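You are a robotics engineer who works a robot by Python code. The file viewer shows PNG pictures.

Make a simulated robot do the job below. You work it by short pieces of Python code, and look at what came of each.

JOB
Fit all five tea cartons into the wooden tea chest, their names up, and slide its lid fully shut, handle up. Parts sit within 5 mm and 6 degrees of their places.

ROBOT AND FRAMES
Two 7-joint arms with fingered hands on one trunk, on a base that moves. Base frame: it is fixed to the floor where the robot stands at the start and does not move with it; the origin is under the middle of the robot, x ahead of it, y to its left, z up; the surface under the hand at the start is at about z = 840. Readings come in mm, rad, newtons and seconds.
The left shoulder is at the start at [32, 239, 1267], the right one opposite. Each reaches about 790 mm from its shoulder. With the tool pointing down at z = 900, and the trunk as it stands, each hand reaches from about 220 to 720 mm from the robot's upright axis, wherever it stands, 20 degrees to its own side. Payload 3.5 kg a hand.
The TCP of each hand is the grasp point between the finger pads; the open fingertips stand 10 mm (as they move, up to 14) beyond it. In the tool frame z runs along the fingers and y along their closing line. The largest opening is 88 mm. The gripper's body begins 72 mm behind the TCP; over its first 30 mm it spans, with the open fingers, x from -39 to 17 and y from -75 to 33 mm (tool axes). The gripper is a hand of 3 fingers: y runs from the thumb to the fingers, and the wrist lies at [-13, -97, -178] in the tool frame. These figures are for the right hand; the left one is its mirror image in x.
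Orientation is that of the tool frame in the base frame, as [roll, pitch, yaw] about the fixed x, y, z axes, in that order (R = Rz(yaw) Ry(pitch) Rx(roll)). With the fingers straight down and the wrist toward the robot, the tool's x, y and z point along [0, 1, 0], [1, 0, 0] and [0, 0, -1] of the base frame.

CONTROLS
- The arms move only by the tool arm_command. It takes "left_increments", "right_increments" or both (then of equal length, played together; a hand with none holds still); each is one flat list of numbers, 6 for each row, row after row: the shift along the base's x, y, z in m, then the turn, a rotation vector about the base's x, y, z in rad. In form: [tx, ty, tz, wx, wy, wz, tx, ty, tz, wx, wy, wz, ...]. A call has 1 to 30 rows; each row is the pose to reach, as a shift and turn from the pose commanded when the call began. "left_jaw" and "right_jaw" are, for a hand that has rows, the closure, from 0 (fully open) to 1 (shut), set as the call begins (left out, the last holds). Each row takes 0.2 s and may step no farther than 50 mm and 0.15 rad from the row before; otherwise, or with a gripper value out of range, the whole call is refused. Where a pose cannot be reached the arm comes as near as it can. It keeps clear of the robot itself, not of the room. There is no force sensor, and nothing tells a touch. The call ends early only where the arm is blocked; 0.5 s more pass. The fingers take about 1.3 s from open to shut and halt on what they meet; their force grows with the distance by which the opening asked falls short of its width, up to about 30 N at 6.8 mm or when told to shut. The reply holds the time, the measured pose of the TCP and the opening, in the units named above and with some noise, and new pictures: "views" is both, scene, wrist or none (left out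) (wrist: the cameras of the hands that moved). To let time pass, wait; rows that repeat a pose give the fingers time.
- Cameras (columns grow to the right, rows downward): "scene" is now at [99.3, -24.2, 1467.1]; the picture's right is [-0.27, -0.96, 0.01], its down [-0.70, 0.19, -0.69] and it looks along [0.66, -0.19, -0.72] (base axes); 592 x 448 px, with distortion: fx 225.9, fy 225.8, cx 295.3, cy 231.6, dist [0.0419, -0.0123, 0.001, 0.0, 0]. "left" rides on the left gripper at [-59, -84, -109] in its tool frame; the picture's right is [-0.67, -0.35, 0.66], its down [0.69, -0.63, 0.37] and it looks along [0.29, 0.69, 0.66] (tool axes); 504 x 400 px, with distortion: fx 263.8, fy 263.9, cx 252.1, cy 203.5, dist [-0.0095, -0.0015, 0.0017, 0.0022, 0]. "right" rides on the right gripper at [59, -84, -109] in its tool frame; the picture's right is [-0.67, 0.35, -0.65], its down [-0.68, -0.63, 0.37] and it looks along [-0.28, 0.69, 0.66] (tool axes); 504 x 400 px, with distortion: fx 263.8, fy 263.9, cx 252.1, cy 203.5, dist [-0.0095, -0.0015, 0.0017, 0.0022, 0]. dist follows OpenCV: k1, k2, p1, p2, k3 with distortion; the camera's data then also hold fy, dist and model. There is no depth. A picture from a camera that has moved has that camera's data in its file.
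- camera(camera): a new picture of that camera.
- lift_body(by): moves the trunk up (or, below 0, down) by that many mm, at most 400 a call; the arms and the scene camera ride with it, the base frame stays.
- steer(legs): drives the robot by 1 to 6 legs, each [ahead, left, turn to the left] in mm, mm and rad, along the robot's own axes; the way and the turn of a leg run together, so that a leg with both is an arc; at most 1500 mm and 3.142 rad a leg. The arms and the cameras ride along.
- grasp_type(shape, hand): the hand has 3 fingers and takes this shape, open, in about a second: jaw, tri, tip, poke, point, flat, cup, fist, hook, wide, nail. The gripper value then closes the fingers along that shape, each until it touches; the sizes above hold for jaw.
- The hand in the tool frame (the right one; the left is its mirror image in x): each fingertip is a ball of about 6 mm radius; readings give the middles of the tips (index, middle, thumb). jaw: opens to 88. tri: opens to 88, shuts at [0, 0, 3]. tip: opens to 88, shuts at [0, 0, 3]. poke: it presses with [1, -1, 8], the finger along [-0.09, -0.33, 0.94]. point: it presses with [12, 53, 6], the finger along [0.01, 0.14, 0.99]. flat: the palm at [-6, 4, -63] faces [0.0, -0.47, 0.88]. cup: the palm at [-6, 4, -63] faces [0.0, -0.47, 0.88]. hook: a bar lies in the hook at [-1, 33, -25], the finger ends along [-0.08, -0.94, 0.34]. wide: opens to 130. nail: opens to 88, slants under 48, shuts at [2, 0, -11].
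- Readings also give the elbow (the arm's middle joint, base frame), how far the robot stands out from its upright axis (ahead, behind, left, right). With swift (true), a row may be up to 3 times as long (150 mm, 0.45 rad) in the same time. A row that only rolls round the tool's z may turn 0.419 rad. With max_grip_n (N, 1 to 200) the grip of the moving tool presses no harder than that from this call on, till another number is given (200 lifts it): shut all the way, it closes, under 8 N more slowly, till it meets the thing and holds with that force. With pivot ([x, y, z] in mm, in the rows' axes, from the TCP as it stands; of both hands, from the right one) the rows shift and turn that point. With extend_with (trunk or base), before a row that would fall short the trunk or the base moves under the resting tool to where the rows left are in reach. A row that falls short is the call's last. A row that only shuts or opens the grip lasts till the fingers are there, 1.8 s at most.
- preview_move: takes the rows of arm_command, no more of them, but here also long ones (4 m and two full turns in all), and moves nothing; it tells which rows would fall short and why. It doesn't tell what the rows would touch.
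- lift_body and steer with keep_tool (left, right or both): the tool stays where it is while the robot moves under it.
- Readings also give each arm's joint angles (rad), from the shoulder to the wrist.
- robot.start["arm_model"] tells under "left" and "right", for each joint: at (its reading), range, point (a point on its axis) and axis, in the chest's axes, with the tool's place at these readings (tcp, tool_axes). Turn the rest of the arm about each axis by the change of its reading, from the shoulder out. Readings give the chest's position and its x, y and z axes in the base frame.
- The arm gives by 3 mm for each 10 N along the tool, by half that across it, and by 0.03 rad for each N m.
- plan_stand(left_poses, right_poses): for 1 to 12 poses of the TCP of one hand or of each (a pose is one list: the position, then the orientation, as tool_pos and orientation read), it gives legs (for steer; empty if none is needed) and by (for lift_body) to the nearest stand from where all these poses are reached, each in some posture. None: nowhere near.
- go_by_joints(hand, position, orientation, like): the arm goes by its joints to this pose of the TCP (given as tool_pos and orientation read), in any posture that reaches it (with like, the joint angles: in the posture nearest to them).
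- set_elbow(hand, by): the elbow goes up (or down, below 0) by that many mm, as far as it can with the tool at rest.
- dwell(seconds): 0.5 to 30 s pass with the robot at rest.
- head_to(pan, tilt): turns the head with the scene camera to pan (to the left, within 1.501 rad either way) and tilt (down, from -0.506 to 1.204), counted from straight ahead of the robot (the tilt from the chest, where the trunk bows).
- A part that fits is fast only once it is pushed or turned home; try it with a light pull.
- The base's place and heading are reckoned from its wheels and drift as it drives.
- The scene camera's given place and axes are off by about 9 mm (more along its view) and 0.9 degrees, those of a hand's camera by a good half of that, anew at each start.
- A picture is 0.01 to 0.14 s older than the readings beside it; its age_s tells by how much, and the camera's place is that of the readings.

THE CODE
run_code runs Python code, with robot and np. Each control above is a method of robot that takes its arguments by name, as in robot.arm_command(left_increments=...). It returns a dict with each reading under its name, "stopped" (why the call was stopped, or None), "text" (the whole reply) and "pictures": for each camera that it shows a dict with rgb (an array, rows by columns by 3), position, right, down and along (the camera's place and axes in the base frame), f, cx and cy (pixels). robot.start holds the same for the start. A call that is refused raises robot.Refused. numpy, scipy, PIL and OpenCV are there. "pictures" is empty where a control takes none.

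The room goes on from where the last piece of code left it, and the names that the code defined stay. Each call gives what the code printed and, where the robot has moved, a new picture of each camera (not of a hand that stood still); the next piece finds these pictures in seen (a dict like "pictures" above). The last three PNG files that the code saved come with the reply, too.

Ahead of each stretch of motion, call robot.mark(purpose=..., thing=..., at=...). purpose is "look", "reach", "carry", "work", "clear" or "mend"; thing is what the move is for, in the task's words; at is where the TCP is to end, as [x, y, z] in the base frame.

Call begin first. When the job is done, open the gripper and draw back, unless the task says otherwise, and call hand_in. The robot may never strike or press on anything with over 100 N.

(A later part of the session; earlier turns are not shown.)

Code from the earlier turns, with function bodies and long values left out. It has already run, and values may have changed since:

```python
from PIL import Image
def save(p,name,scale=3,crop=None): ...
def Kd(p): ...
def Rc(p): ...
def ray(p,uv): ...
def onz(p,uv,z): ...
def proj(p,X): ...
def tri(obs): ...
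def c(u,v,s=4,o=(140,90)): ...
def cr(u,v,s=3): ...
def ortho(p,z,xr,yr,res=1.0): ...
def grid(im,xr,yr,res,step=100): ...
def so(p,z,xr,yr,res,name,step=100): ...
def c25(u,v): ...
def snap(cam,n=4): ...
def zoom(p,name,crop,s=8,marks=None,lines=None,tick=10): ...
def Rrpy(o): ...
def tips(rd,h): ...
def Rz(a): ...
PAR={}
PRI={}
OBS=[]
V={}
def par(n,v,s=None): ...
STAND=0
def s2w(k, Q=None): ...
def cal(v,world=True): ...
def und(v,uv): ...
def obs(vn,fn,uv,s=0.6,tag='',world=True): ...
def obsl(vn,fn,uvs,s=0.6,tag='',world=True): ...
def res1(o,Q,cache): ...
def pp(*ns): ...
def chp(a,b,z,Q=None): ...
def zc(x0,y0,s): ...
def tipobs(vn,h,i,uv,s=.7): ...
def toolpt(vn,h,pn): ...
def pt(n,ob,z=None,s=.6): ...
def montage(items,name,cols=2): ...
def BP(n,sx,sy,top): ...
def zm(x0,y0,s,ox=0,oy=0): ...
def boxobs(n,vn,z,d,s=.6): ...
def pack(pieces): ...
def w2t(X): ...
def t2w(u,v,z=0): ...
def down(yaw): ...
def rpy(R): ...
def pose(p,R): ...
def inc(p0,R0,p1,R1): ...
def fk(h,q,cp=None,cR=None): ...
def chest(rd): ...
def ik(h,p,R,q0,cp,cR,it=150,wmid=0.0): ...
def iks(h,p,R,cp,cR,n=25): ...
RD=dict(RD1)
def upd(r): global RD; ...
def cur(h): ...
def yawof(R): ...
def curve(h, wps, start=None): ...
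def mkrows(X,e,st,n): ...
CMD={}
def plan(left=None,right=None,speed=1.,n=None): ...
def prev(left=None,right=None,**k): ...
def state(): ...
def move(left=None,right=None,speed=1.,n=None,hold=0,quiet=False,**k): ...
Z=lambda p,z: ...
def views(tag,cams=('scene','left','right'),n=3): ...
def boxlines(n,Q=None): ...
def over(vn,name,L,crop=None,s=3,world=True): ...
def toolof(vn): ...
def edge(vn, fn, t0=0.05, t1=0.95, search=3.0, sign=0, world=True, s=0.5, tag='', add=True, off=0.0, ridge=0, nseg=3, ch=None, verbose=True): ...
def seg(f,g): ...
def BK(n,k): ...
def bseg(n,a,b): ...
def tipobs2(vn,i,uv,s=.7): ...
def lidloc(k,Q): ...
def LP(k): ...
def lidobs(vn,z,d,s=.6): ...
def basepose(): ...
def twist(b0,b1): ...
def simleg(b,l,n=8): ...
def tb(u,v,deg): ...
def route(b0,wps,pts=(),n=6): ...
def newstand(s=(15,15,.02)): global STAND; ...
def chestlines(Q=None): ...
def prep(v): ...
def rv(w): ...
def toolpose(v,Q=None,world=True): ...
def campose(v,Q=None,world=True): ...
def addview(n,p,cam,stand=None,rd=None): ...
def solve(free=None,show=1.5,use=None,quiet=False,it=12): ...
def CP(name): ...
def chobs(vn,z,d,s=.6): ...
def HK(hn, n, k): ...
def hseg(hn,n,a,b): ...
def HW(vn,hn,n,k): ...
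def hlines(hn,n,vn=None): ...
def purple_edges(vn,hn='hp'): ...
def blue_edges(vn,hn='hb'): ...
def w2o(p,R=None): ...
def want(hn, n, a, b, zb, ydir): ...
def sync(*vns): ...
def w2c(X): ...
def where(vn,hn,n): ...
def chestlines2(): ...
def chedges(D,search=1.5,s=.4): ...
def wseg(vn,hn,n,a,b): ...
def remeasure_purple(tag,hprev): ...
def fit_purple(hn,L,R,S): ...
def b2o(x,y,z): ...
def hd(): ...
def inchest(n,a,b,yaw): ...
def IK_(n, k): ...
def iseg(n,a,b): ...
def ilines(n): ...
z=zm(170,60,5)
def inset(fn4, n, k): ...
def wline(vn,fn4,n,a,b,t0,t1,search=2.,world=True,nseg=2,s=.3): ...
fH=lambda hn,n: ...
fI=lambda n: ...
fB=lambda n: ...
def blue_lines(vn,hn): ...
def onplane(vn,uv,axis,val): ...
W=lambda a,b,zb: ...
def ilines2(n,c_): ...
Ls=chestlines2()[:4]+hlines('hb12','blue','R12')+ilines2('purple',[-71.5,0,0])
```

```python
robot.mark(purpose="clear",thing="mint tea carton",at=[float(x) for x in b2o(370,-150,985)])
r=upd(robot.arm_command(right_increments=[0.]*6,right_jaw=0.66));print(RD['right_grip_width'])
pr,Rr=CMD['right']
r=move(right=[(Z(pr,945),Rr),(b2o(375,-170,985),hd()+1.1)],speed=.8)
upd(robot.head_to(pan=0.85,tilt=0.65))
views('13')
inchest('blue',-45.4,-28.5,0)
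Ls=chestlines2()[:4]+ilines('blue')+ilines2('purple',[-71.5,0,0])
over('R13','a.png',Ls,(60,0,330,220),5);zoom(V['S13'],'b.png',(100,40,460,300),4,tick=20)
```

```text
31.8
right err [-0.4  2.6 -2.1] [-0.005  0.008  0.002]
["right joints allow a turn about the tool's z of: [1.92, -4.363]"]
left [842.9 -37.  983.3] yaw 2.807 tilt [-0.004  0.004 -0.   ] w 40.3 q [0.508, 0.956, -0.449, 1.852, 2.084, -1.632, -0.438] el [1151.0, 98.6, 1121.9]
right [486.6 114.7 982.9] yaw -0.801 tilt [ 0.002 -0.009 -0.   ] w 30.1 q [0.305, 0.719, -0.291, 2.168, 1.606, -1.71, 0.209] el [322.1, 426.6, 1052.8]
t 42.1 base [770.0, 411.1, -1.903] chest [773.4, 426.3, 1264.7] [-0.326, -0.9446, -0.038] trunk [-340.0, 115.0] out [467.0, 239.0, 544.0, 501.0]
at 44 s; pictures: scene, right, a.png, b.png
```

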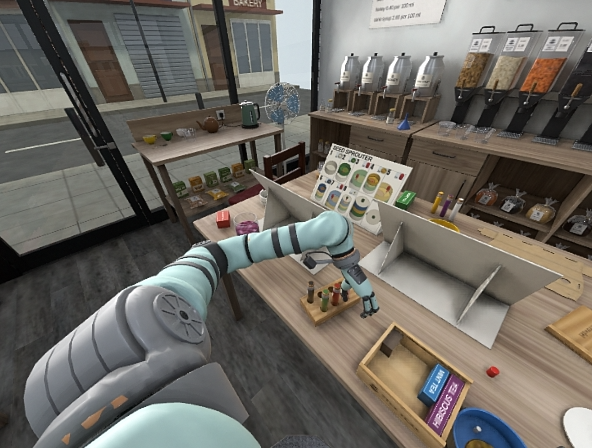

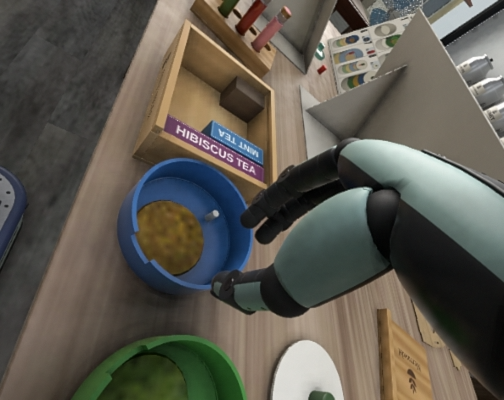

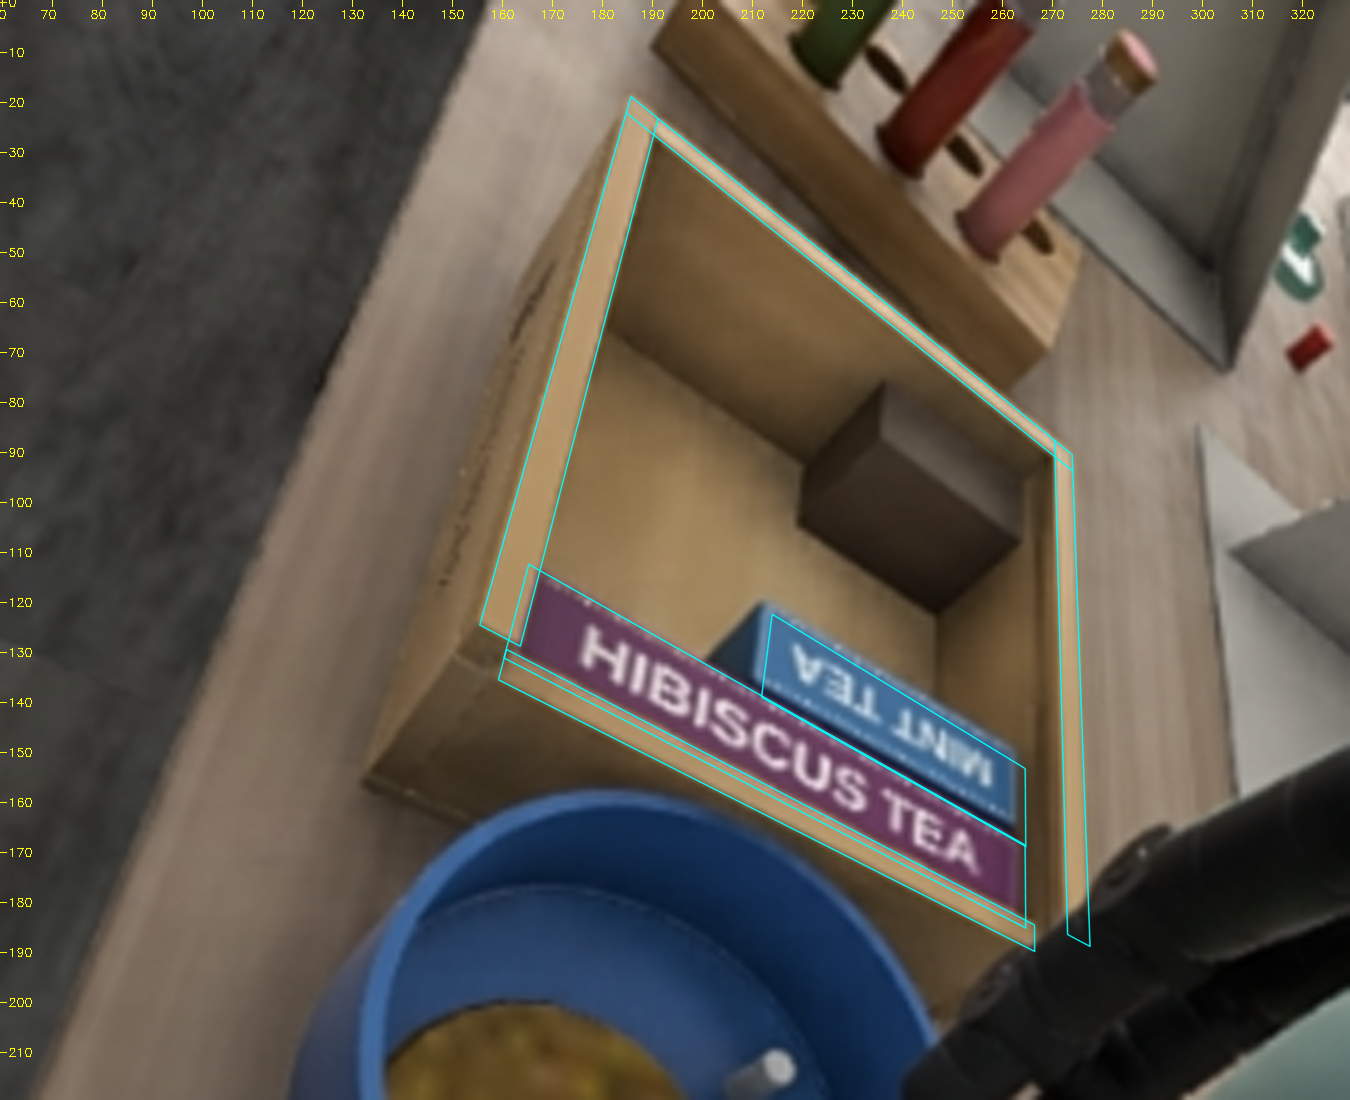

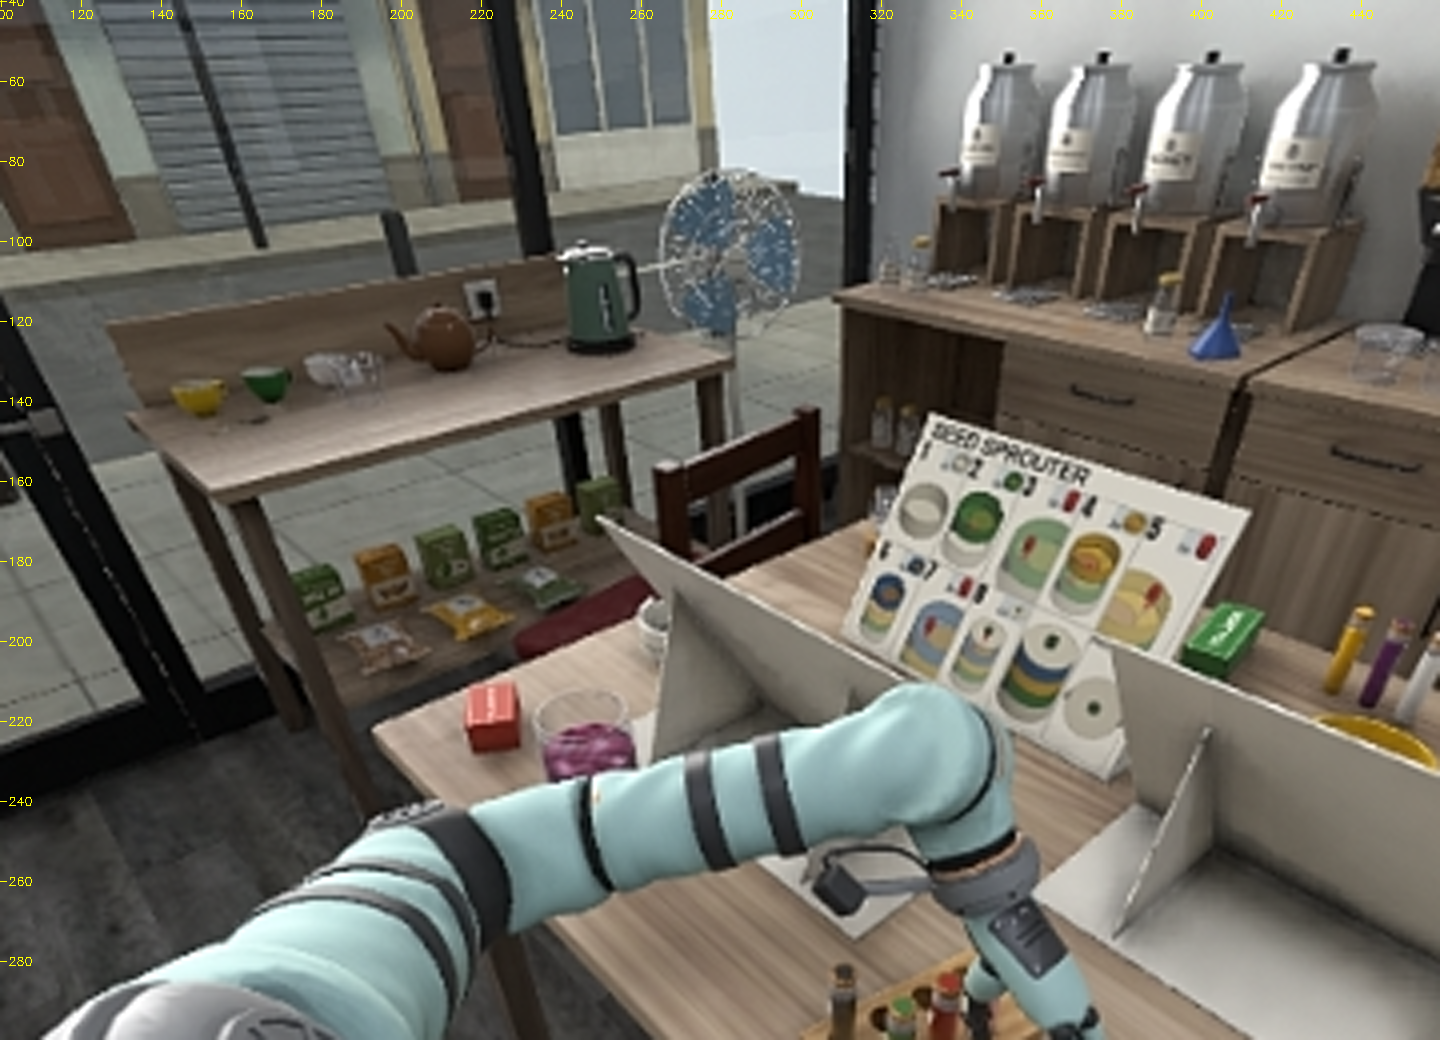

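```python
S=cal('S13');z=zm(100,40,4);zt=PAR['zt'][0]
for n,uv,h in [('table FL',(372,729),zt),('table far edge',(870,520),zt),('winleg NL',(300,728),0),('chair seat',(515,640),450),('chair seat2',(560,612),450),('red top',(492,700),zt+41),('glass top',(585,715),zt+150),('win base',(0,830),0),('win base',(215,720),0)]:
    print(n,w2t(onz(S,z(*uv),h)))
S0c=cal('S0');S3c=cal('S3');S7c=cal('S7');S1c=cal('S1');S11c=cal('S11')
for n,ob in [('wtable front left',[(S,z(213,495)),(S0c,(279,87))]),('wtable front right',[(S,z(735,358)),(S1c,c25(393,243))]),
  ('chair top L',[(S,z(665,465)),(S0c,c(828,52)),(S1c,c25(213,313))]),('chair top R',[(S,z(808,408)),(S0c,c(1035,48)),(S1c,c25(370,275))]),
  ('left sign far top',[(S,z(597,515)),(S0c,c(574,8))]),('right sign tl',[(S,z(932,412)),(S7c,(67,58))]),('right sign tr',[(S,z(1251,512)),(S7c,(187,63))]),('mid sign far top',[(S,z(1096,637)),(S0c,c(700,180))]),
  ('glass rim c',[(S,z(583,713)),(S0c,c(462,131))]),('left sign near top',[(S7c,(118,151)),(S0c,c(537,135))])]:
    X,e=tri([(p,np.array(uv,float)) for p,uv in ob]);print(n,w2t(X),e)
montage([('S13',(200,195,280,250),12),('S11',(0,130,200,280),5),('S3',(140,20,360,130),5),('S13',(220,130,330,220),8)],'a.png')
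```

```text
table FL [1443.3   -6.1  842.3]
table far edge [1441.1  859.2  842.3]
winleg NL [2896.8  134.9    0. ]
chair seat [2161.7  495.6  450. ]
chair seat2 [2202.2  635.5  450. ]
red top [1338.3  106.   883.3]
glass top [1092.8   97.5  992.3]
win base [2969.1 -543.2    0. ]
win base [3102.2  -24.2    0. ]
wtable front left [2357.5   83.7  841.5] [array([-0. , -0.1]), array([-0. ,  0.1])]
wtable front right [2351.8 1321.   845.9] [array([0. , 0.3]), array([-0.1, -0.3])]
chair top L [1714.4  640.   922.6] [array([-0.,  0.]), array([0.3, 0.3]), array([-0.7, -0.3])]
chair top R [1761.2 1017.4  925.4] [array([-0. , -0.5]), array([0. , 0.3]), array([-0.1,  0.3])]
left sign far top [1232.1  222.6 1108.1] [array([0., 0.]), array([ 0., -0.])]
right sign tl [1247.7  761.5 1083.1] [array([-0.1,  0.2]), array([-0.1, -0.3])]
right sign tr [ 784.   703.5 1101.4] [array([ 0.4, -0.5]), array([-0.1,  0.8])]
mid sign far top [ 753.5  383.5 1100.4] [array([-0. ,  0.5]), array([ 0.2, -0.4])]
glass rim c [1080.2   90.  1006.2] [array([ 0. , -0.3]), array([-0.1,  0.2])]
left sign near top [ 797.   222.1 1113. ] [array([-1.3, -1.5]), array([-0.3,  1. ])]
at 44 s; pictures: none, as the robot has not moved
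```

```python
R13c=cal('R13');R11c=cal('R11');R12c=cal('R12');R1c=cal('R1')
print('pink vial top',[w2t(x) if i==0 else x for i,x in enumerate(tri([(R13c,np.array(zm(60,0,5)(1137,55))),(R11c,np.array(zm(20,100,4)(1318,45))),(R1c,np.array(cr(814,207)))]))])
print('dark vial top',[w2t(x) if i==0 else x for i,x in enumerate(tri([(cal('S7'),np.array(zm(150,130,5)(38,543))),(R1c,np.array(cr(797,102)))]))])
def bw():
    b=basepose();A,t=s2w(STAND);return np.r_[(A@np.r_[b[:2],0]+t)[:2],b[2]+np.arctan2(A[1,0],A[0,0])]
legs=route(bw(),[tb(560,-480,-90),tb(1400,-460,-92),tb(1850,20,-168),tb(1725,240,-180)],[(420,-170),(430,215),(467,320),(200,545),(-240,-240),(-240,240)],4)
Image.open('a.png').save('b.png')
```

```text
pink vial top [array([667.9, 170.6, 953.4]), [array([-0.2,  0.9]), array([-0.5,  0.1]), array([ 0.6, -0.6])]]
dark vial top [array([732.6,  82.5, 954.2]), [array([0.5, 0.6]), array([ 0.8, -0. ])]]
  u   423 v  -347 h  -89  clear  347 [[257.0, 75.0], [642.0, 81.0], [747.0, 117.0], [970.0, -152.0], [181.0, -584.0], [661.0, -589.0]]
  u   468 v  -391 h  -90  clear  391 [[301.0, 30.0], [686.0, 37.0], [791.0, 74.0], [1015.0, -195.0], [227.0, -630.0], [707.0, -633.0]]
  u   514 v  -436 h  -90  clear  436 [[345.0, -15.0], [730.0, -6.0], [836.0, 30.0], [1060.0, -237.0], [273.0, -675.0], [753.0, -676.0]]
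  u   560 v  -480 h  -90  clear  480 [[390.0, -60.0], [775.0, -50.0], [880.0, -13.0], [1105.0, -280.0], [320.0, -720.0], [800.0, -720.0]]
  u   770 v  -478 h  -90  clear  478 [[596.0, -59.0], [981.0, -46.0], [1086.0, -8.0], [1313.0, -273.0], [532.0, -720.0], [1012.0, -716.0]]
  u   980 v  -474 h  -91  clear  474 [[803.0, -57.0], [1188.0, -40.0], [1292.0, -1.0], [1522.0, -264.0], [744.0, -718.0], [1224.0, -709.0]]
  u  1190 v  -468 h  -92  clear  468 [[1009.0, -52.0], [1394.0, -32.0], [1498.0, 7.0], [1730.0, -254.0], [956.0, -714.0], [1436.0, -701.0]]
  u  1400 v  -460 h  -92  clear  460 [[1215.0, -46.0], [1600.0, -23.0], [1704.0, 18.0], [1938.0, -241.0], [1169.0, -708.0], [1648.0, -691.0]]
  u  1567 v  -404 h -111  clear  433 [[1258.0, -73.0], [1614.0, 74.0], [1699.0, 146.0], [2005.0, -22.0], [1429.0, -715.0], [1877.0, -543.0]]
  u  1708 v  -297 h -130  clear  419 [[1307.0, -85.0], [1596.0, 170.0], [1653.0, 266.0], [1997.0, 206.0], [1678.0, -636.0], [2046.0, -327.0]]
  u  1805 v  -151 h -149  clear  420 [[1358.0, -80.0], [1548.0, 255.0], [1570.0, 364.0], [1915.0, 420.0], [1887.0, -480.0], [2135.0, -69.0]]
  u  1850 v    20 h -168  clear  437 [[1404.0, -59.0], [1474.0, 320.0], [1460.0, 430.0], [1768.0, 595.0], [2035.0, -265.0], [2135.0, 205.0]]
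  u  1823 v    77 h -171  clear  410 [[1382.0, -25.0], [1432.0, 357.0], [1412.0, 466.0], [1711.0, 647.0], [2023.0, -197.0], [2098.0, 277.0]]
  u  1793 v   133 h -174  clear  380 [[1358.0, 8.0], [1388.0, 392.0], [1362.0, 500.0], [1651.0, 696.0], [2007.0, -130.0], [2057.0, 347.0]]
  u  1761 v   188 h -177  clear  348 [[1332.0, 40.0], [1342.0, 425.0], [1311.0, 532.0], [1589.0, 742.0], [1988.0, -65.0], [2013.0, 415.0]]
  u  1725 v   240 h -180  clear  312 [[1305.0, 70.0], [1295.0, 455.0], [1258.0, 560.0], [1525.0, 785.0], [1965.0, -0.0], [1965.0, 480.0]]
[[-177.101, 183.766, -0.012], [5.337, 840.264, -0.035], [84.507, 703.726, -1.326], [147.581, 206.105, -0.209]]
at 44 s; pictures: none, as the robot has not moved
```

```python
robot.mark(purpose="reach",thing="red and yellow tea cartons",at=[float(x) for x in t2w(1325,455,985)])
upd(robot.head_to(pan=0.0,tilt=0.85))
r=upd(robot.steer(legs=legs));state()
print([l for l in r['text'].split('\n') if not l.startswith(('left_','right_','chest','clock','trunk'))])
CMD.clear();newstand((25,25,.03));views('14')
Ls=boxlines('red')+boxlines('yellow')
over('S14','a.png',Ls,(120,100,480,330),4);over('L14','b.png',Ls);over('R14','c.png',Ls)
```

```text
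left [1381.6 -619.1  982.5] yaw 1.206 tilt [-0.004  0.003 -0.   ] w 40.3 q [0.506, 0.956, -0.449, 1.855, 2.084, -1.632, -0.436] el [1510.1, -933.1, 1118.7]
right [1545.2 -266.5  983.4] yaw -2.412 tilt [ 0.003 -0.001 -0.   ] w 30.1 q [0.305, 0.719, -0.291, 2.168, 1.606, -1.71, 0.218] el [1863.7, -109.4, 1051.2]
t 56.6 base [1834.6, -557.5, 2.778] chest [1847.6, -564.2, 1265.5] [-0.934, 0.3553, -0.0385] trunk [-340.0, 114.0] out [467.0, 239.0, 545.0, 501.0]
['robot x, y, heading: [1834.6, -557.5, 2.778]', 'stands out: [467.0, 239.0, 545.0, 501.0]', 'head pan, tilt: [0.002, 0.85]', 'cut short: leg 3']
at 57 s; pictures: scene, right, left, a.png, b.png, c.png
```

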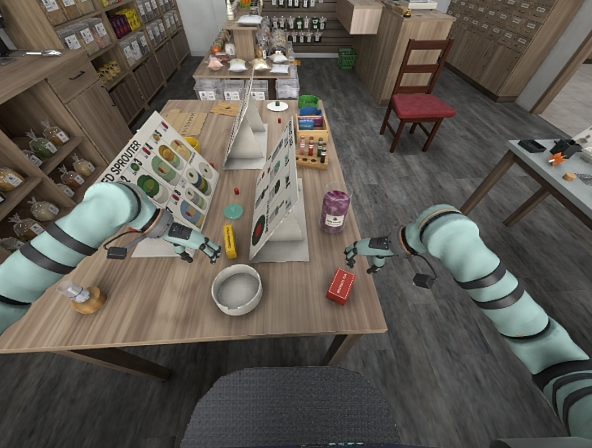

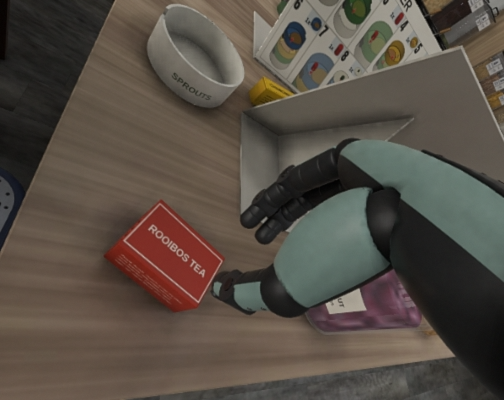

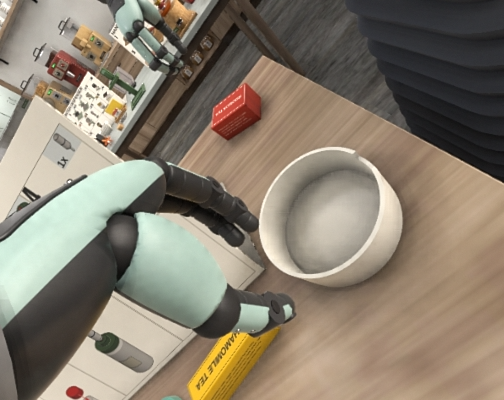

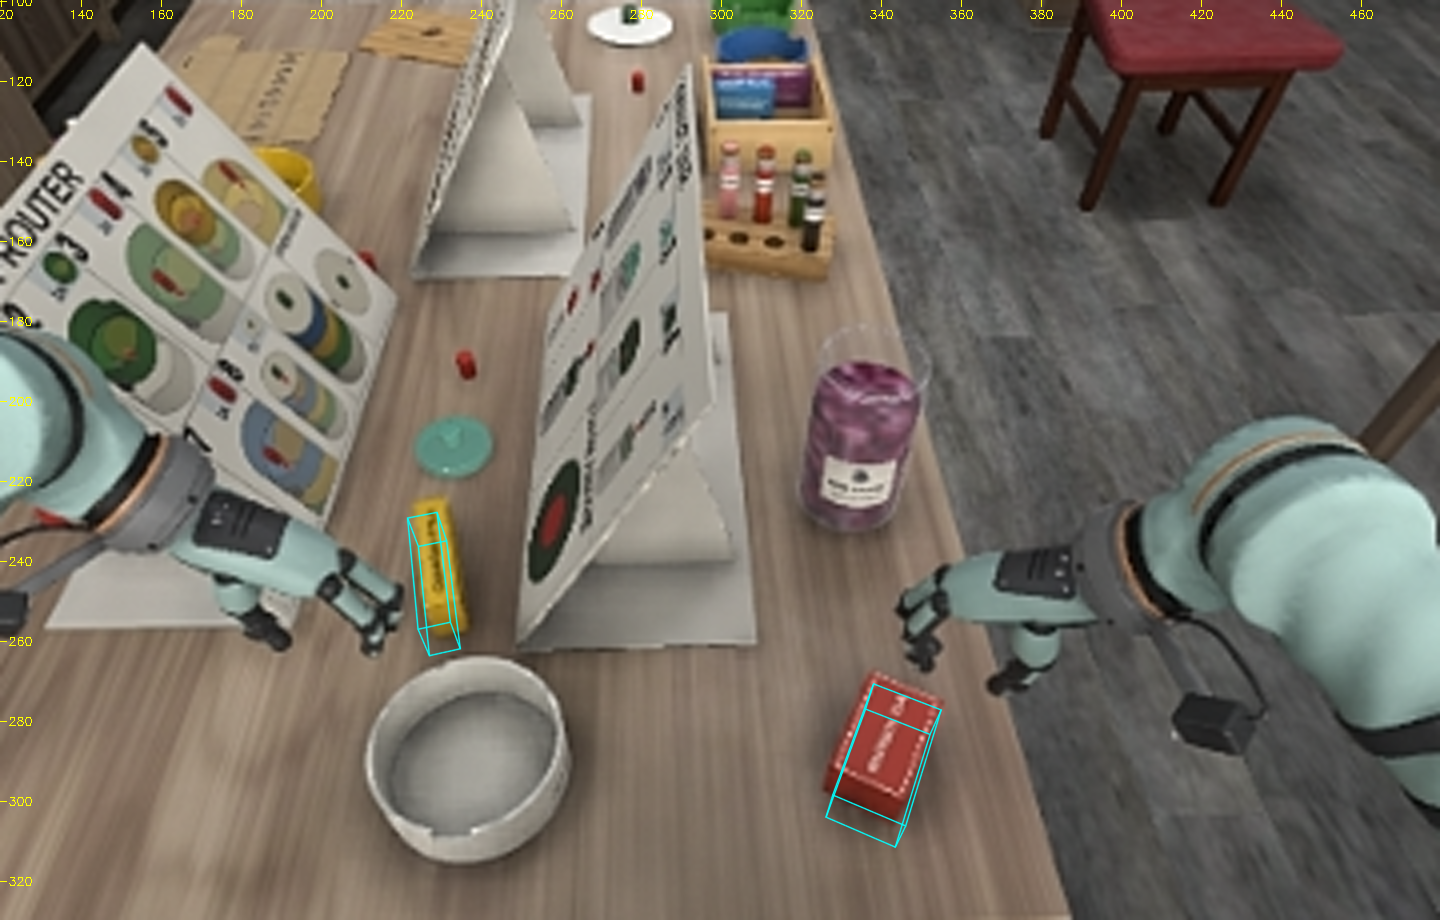

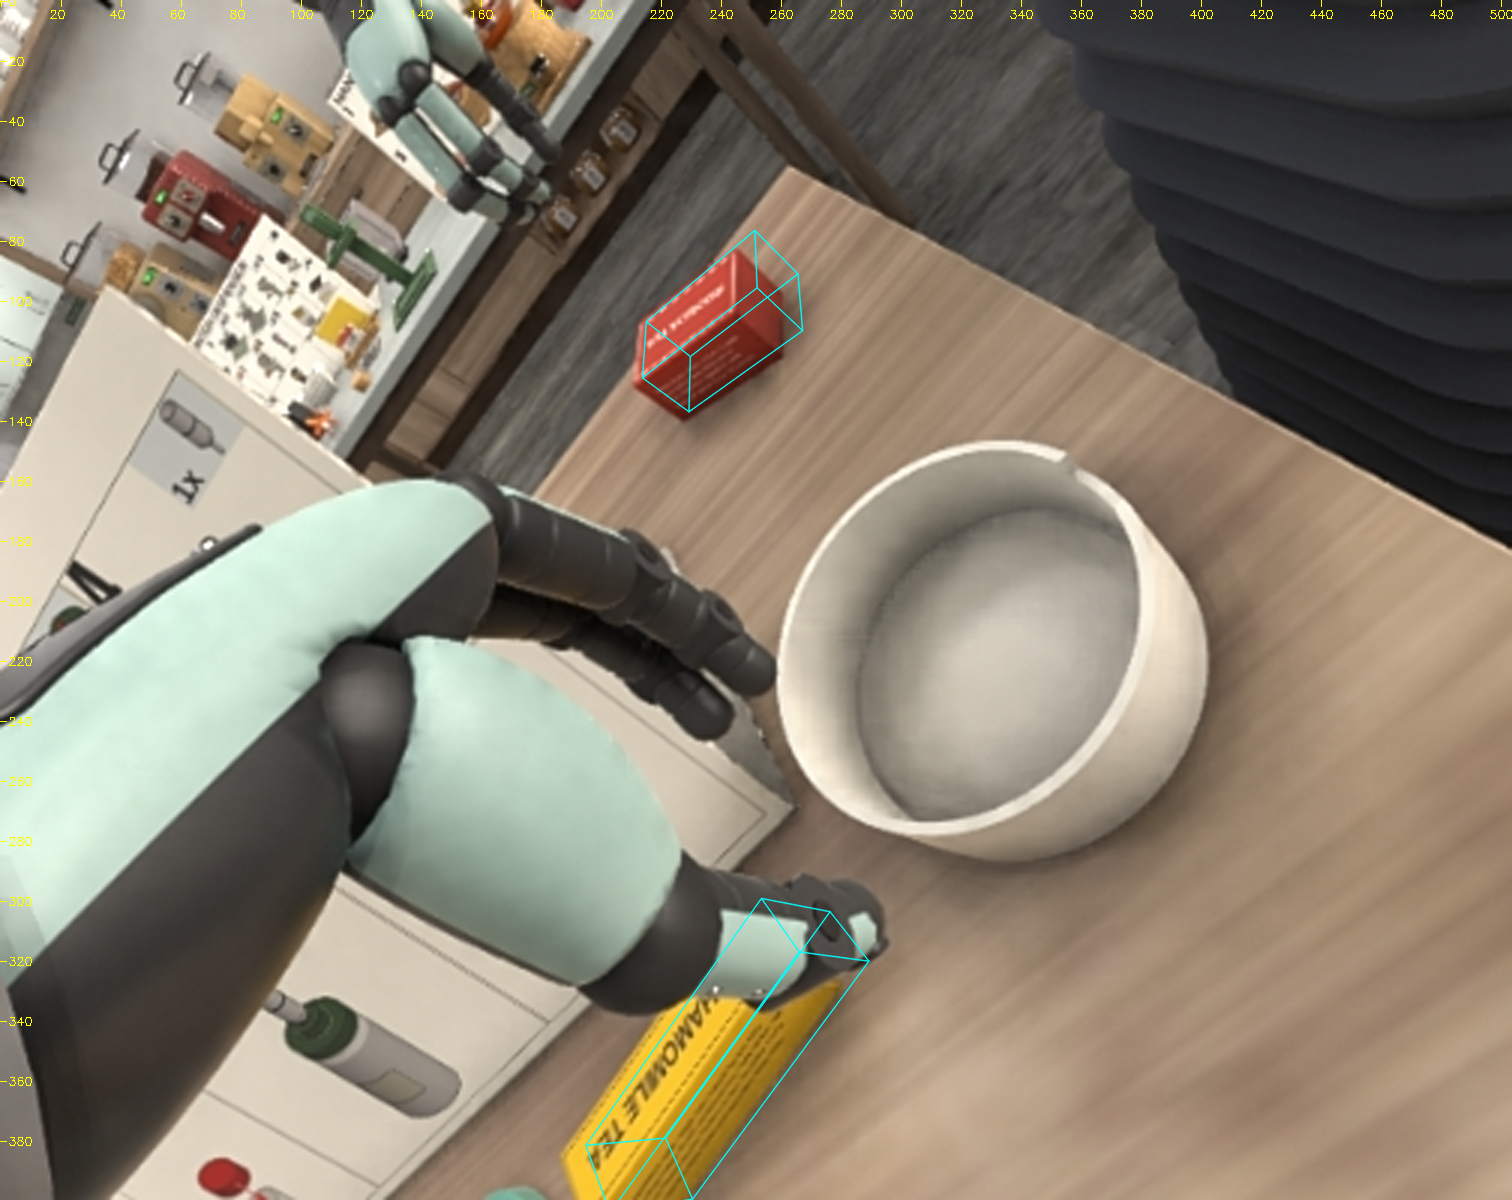

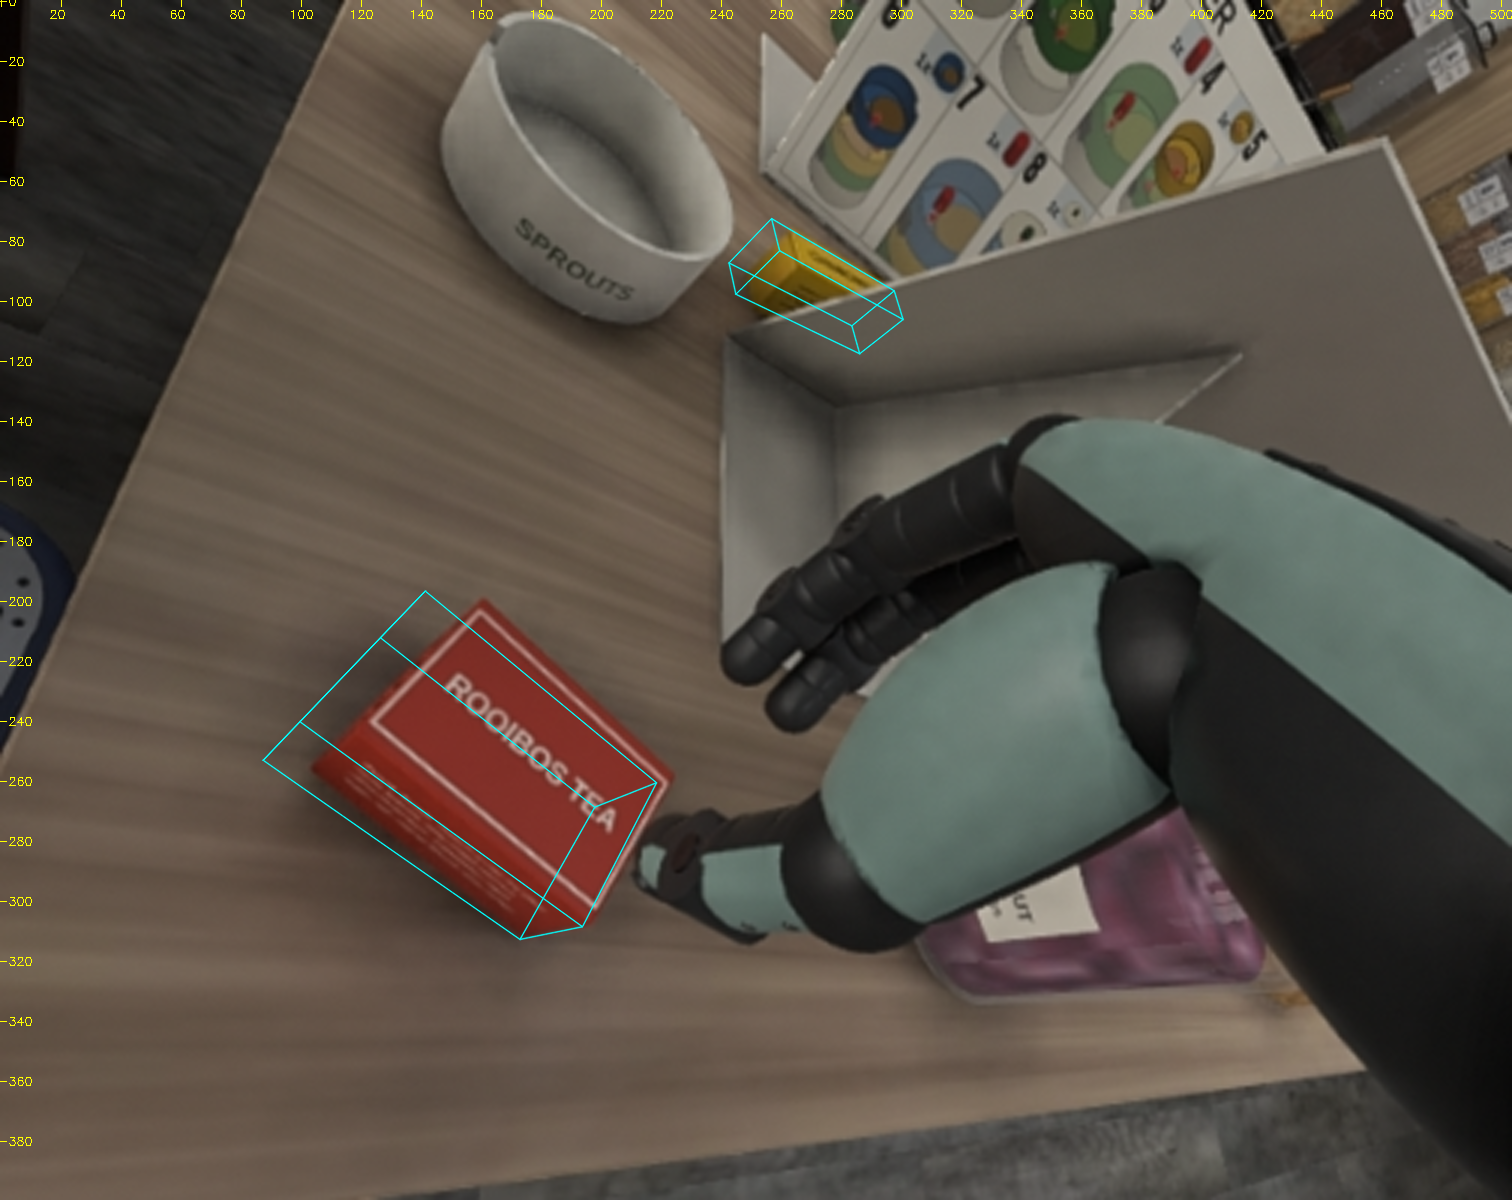

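```python
montage([('S14',(212,215,252,268),13),('S14',(318,260,362,312),13),('R14',(240,65,305,115),11),('L14',(200,75,275,148),9)],'a.png')
montage([('L14',(178,305,300,400),7),('R14',(95,190,235,320),6)],'b.png')
```

```text
at 57 s; pictures: a.png, b.png
```

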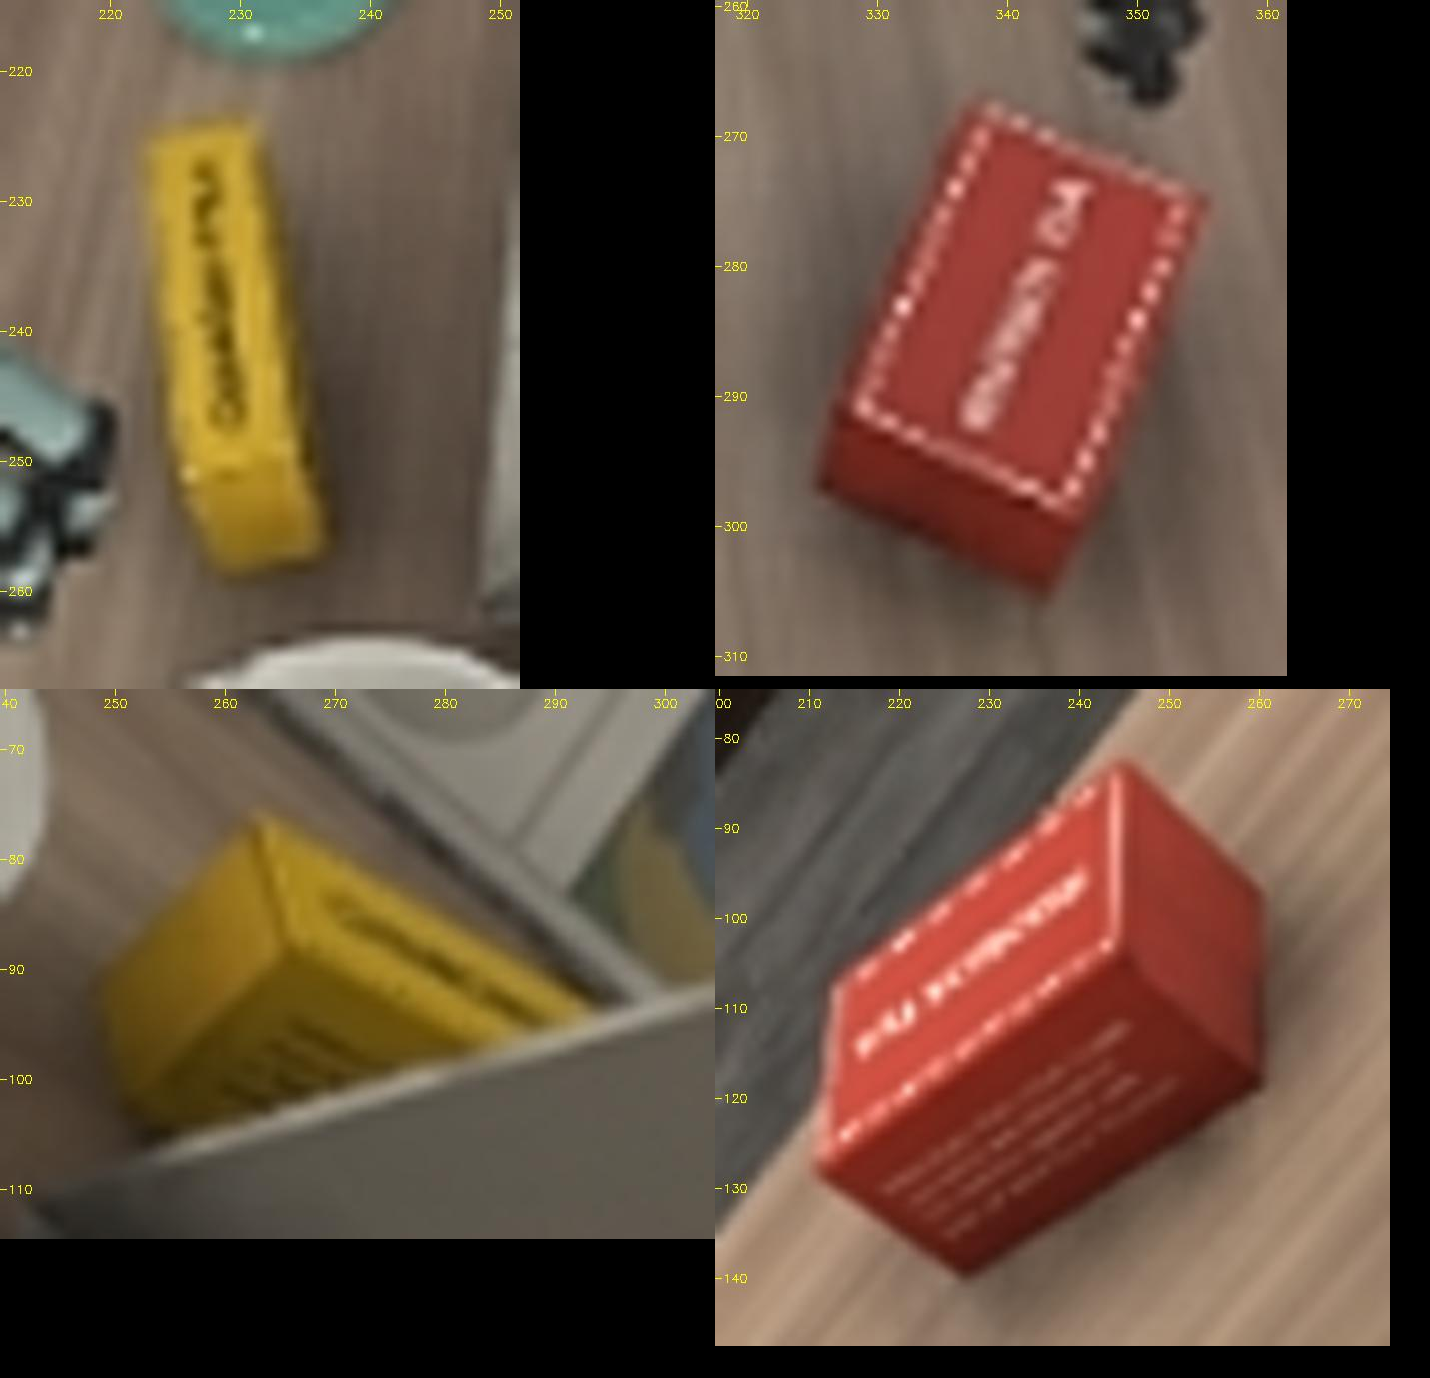

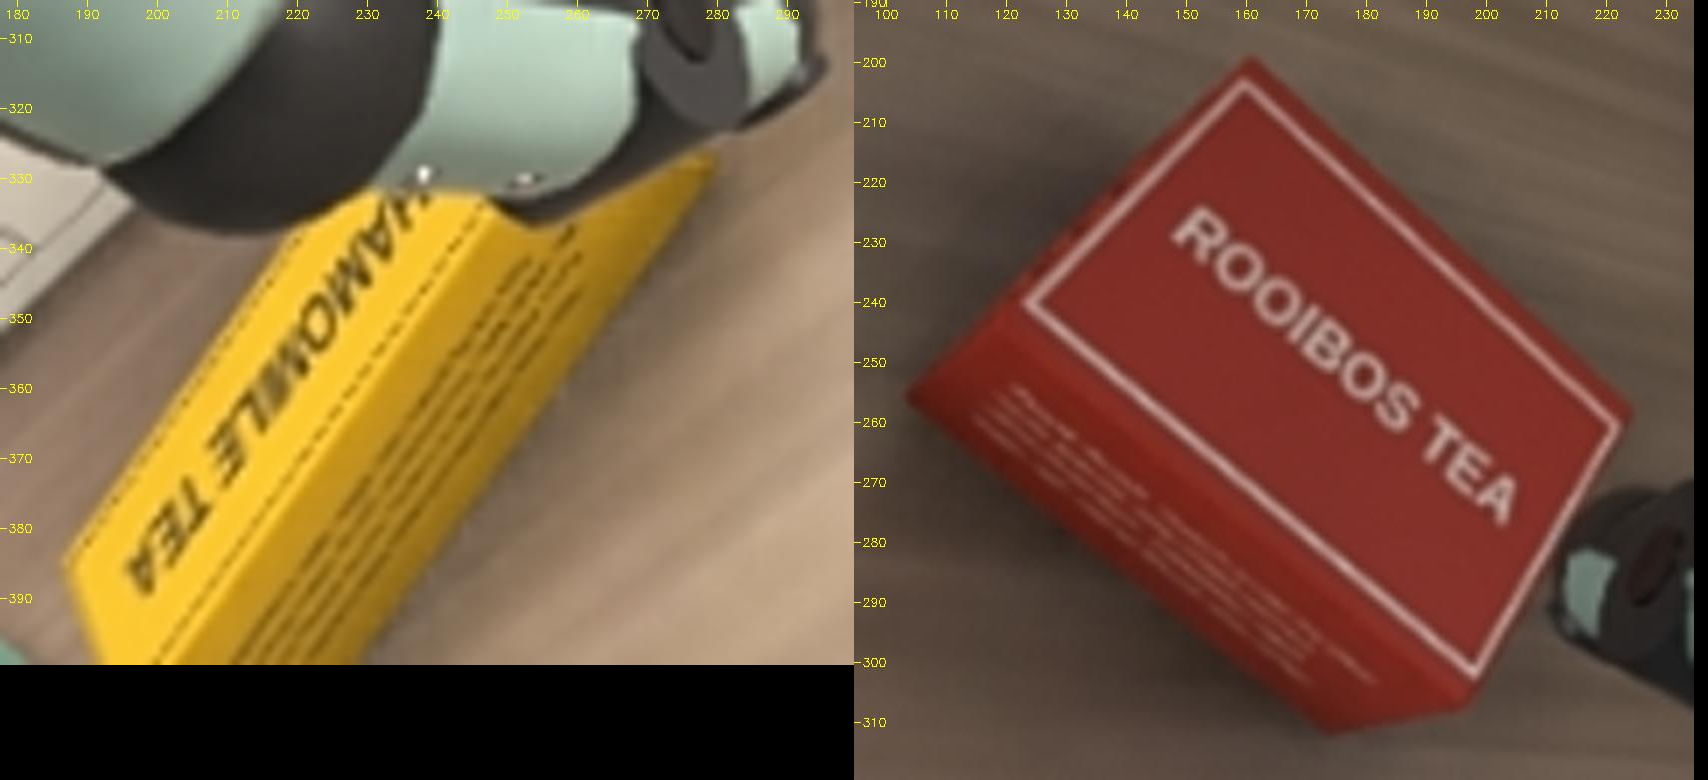

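```python
for o in OBS:
    if o['tag'].startswith(('red','yellow')): o['s']=1.2
boxobs('yellow','S14',zm(212,215,13),dict(NRt=(145,130),NLt=(255,115),FRt=(182,480),FLt=(297,458),FRb=(222,580),FLb=(330,555)))
boxobs('red','S14',zm(318,260,13,715),dict(NRt=(972,92),NLt=(1213,195),FRt=(838,412),FLt=(1082,525),FRb=(813,488),FLb=(1048,605)))
boxobs('yellow','R14',zm(240,65,11,0,689),dict(FRt=(259,812),FLt=(285,950),FRb=(98,985)))
boxobs('red','L14',zm(200,75,9,715,689),dict(FLt=(1125,757),FRt=(1120,950),NRt=(812,1167),NLt=(834,982),NRb=(968,1280),FRb=(1264,1085),FLb=(1264,898)))
boxobs('yellow','L14',zm(178,305,7),dict(NLt=(62,568)))
boxobs('red','R14',zm(95,190,6,854),dict(FRt=(1251,53),NRt=(1636,411),NLt=(1467,708),NLb=(1330,737),FLb=(904,397)))
z=zm(120,100,4);chobs('S14',z,dict(FRt=(706,122),FLt=(836,122),NLt=(822,55)),1.);obs('S14',lambda Q:Q['cap'],z(638,76),1,'cap')
PRI['yellow_d'][1][:]=[40,40,5]
solve(quiet=True)
edge('L14',bseg('yellow','NLt','FLt'),.05,.5,2.5,tag='yLt',ch=[.5,.5,-1]);edge('L14',bseg('yellow','NRb','FRb'),.35,.92,2.5,tag='yRb',ch=[.5,.5,-1]);edge('L14',bseg('yellow','NRt','FRt'),.1,.6,2.5,tag='yRt',ch=[.5,.5,0]);edge('L14',bseg('yellow','NLt','NRt'),.1,.6,2,tag='yNt',ch=[.5,.5,-1],nseg=1)
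par('red_i',[1.5,3.5],[2,2])
for a,b in[('--','+-'),('-+','++'),('-+','--'),('++','+-')]: wline('R14',fB('red'),'red',a,b,.1,.9)
edge('R14',bseg('red','NLb','FLb'),.1,.9,2,tag='rLb',ch=[1,-.5,-.5])
solve(show=1.5);pp('st2','red','red_d','red_i','yellow','yellow_d','zt');print(w2t(np.r_[PAR['yellow'][:2],0]),w2t(np.r_[PAR['red'][:2],0]))
S=cal('S14');zt=PAR['zt'][0]
for n,uv in[('left sign base',(518,648)),('left sign base',(757,642)),('right sign base',(290,625)),('right sign base',(397,300))]: print(n,w2t(onz(S,z(*uv),zt)))
print('tub notch',w2t(tri([(cal('L14'),np.array(cr(1065,455))),(cal('R14'),np.array(cr(490,45))),(S,np.array(z(472,830)))])[0]))
def gpose(n,side,zz):
    ang=PAR[n][2]+side*np.pi/2+(np.pi/2 if n=='green' else 0);R=down(ang)
    return w2o(Z(PAR[n],zz)+R[:,1]*2.0,R)
sync('L14','R14')
gy=lambda zz:gpose('yellow',1,zz);gr=lambda zz:gpose('red',1,zz)
print(yawof(gy(900)[1])-hd(),yawof(gr(900)[1])-hd())
top=zt+41.3
prev(left=[gy(950),gy(top-3)],right=[gr(930),gr(top-6)])
```

```text
cost 230.3 prior 39.8 n 866 it 2
   L14 yLt [-0.1, -0.1, -0.1] [37, 37, 38]
   L14 yRb [0.5, 0.5, 0.6] [24, 24, 24]
   L14 yRt [0.4, 0.4, 0.4] [30, 30, 29]
   L14 yNt [-0.7] [39]
   R14 redW--+- [-0.9, -0.8] [63, 62]
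   R14 redW-+++ [0.9, 0.9] [71, 72]
   R14 redW-+-- [-0.4, -0.4] [69, 67]
   R14 redW+++- [0.5, 0.4] [61, 58]
   R14 rLb [-0.1, -0.1, -0.2] [15, 15, 15]
  res L8 hp-+t [-0.4 -1.6]
  res L8 hp--b [-1.7  1. ]
  res R11 bNLt [-0.6  1.6]
cost 231.7 prior 40.3 n 887 it 1
st2 [14.808 -3.16  -0.003] +- [4.356 3.781 0.004]
red [1543.798 -290.48    -0.862] +- [4.143 2.957 0.006]
red_d [82.225 53.747 41.871] +- [0.474 0.502 0.533]
red_i [1.855 4.293] +- [0.253 0.246]
yellow [1267.205 -548.948   -0.112] +- [4.078 2.527 0.009]
yellow_d [111.074  26.594  40.22 ] +- [1.402 0.448 0.627]
zt [842.193] +- [0.444]
[1161.4  437.6    0. ] [1334.2  100.8    0. ]
left sign base [1231.2  371.   842.2]
left sign base [1232.6  181.1  842.2]
right sign base [1202.6  553.9  842.2]
right sign base [784.1 539.4 842.2]
tub notch [1396.4  379.8  893.9]
-1.316230832332111 -2.065779511498676
26 rows; every row is in reach
left fingertips at the last pose, as now bent (base frame): [[1261.0, -519.0, 876.0], [1248.0, -518.0, 876.0], [1251.0, -574.0, 877.0]]
right fingertips at the last pose, as now bent (base frame): [[1543.0, -270.0, 874.0], [1552.0, -280.0, 874.0], [1514.0, -301.0, 874.0]]
at 57 s; pictures: scene
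```

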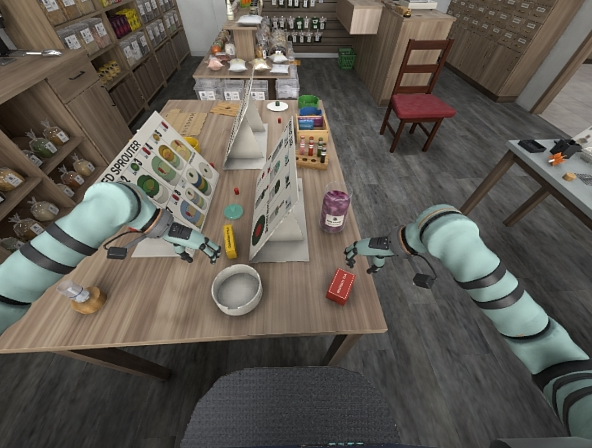

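```python
gr=lambda zz:gpose('red',-1,zz)
print(yawof(gr(900)[1])-hd())
wl=[gy(945),gy(top-3)];wr=[gr(940),gr(top-6)]
prev(left=wl,right=wr,speed=.7)
robot.mark(purpose="reach",thing="chamomile tea carton (left hand) and rooibos tea carton (right hand)",at=[float(x) for x in gy(top-3)[0]])
r=move(left=wl,right=wr,speed=.7,left_jaw=0.4,right_jaw=0.08)
views('15',('left','right'))
over('L15','a.png',boxlines('yellow'),(150,130,420,380),5);over('R15','b.png',boxlines('red'),(100,130,350,380),5)
```

```text
-5.207372165088469
9 rows; every row is in reach
left fingertips at the last pose, as now bent (base frame): [[1261.0, -519.0, 876.0], [1248.0, -518.0, 876.0], [1251.0, -574.0, 877.0]]
right fingertips at the last pose, as now bent (base frame): [[1515.0, -307.0, 874.0], [1506.0, -297.0, 874.0], [1544.0, -275.0, 874.0]]
left err [ 2.   0.7 -1.5] [-0.002 -0.002  0.001]
right err [ 2.3 -0.1 -1.8] [ 0.002 -0.001  0.002]
["left joints allow a turn about the tool's z of: [0.524, -3.142]", "right joints allow a turn about the tool's z of: [1.396, -4.189]"]
left [1254.6 -545.   879. ] yaw 1.463 tilt [ 0.002 -0.002 -0.   ] w 53.8 q [0.77, 0.553, -0.529, 1.016, 1.798, -1.426, -0.738] el [1470.1, -796.5, 1097.9]
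right [1528.9 -289.7  875.7] yaw -2.428 tilt [ 0.003 -0.001 -0.   ] w 81.0 q [0.195, 0.52, -0.398, 1.936, 1.292, -1.492, -0.061] el [1875.3, -168.1, 1007.9]
t 59.2 base [1834.8, -557.4, 2.778] chest [1847.9, -562.9, 1265.0] [-0.934, 0.3553, -0.0381] trunk [-340.0, 114.0] out [586.0, 239.0, 429.0, 450.0]
at 59 s; pictures: scene, right, left, a.png, b.png
```

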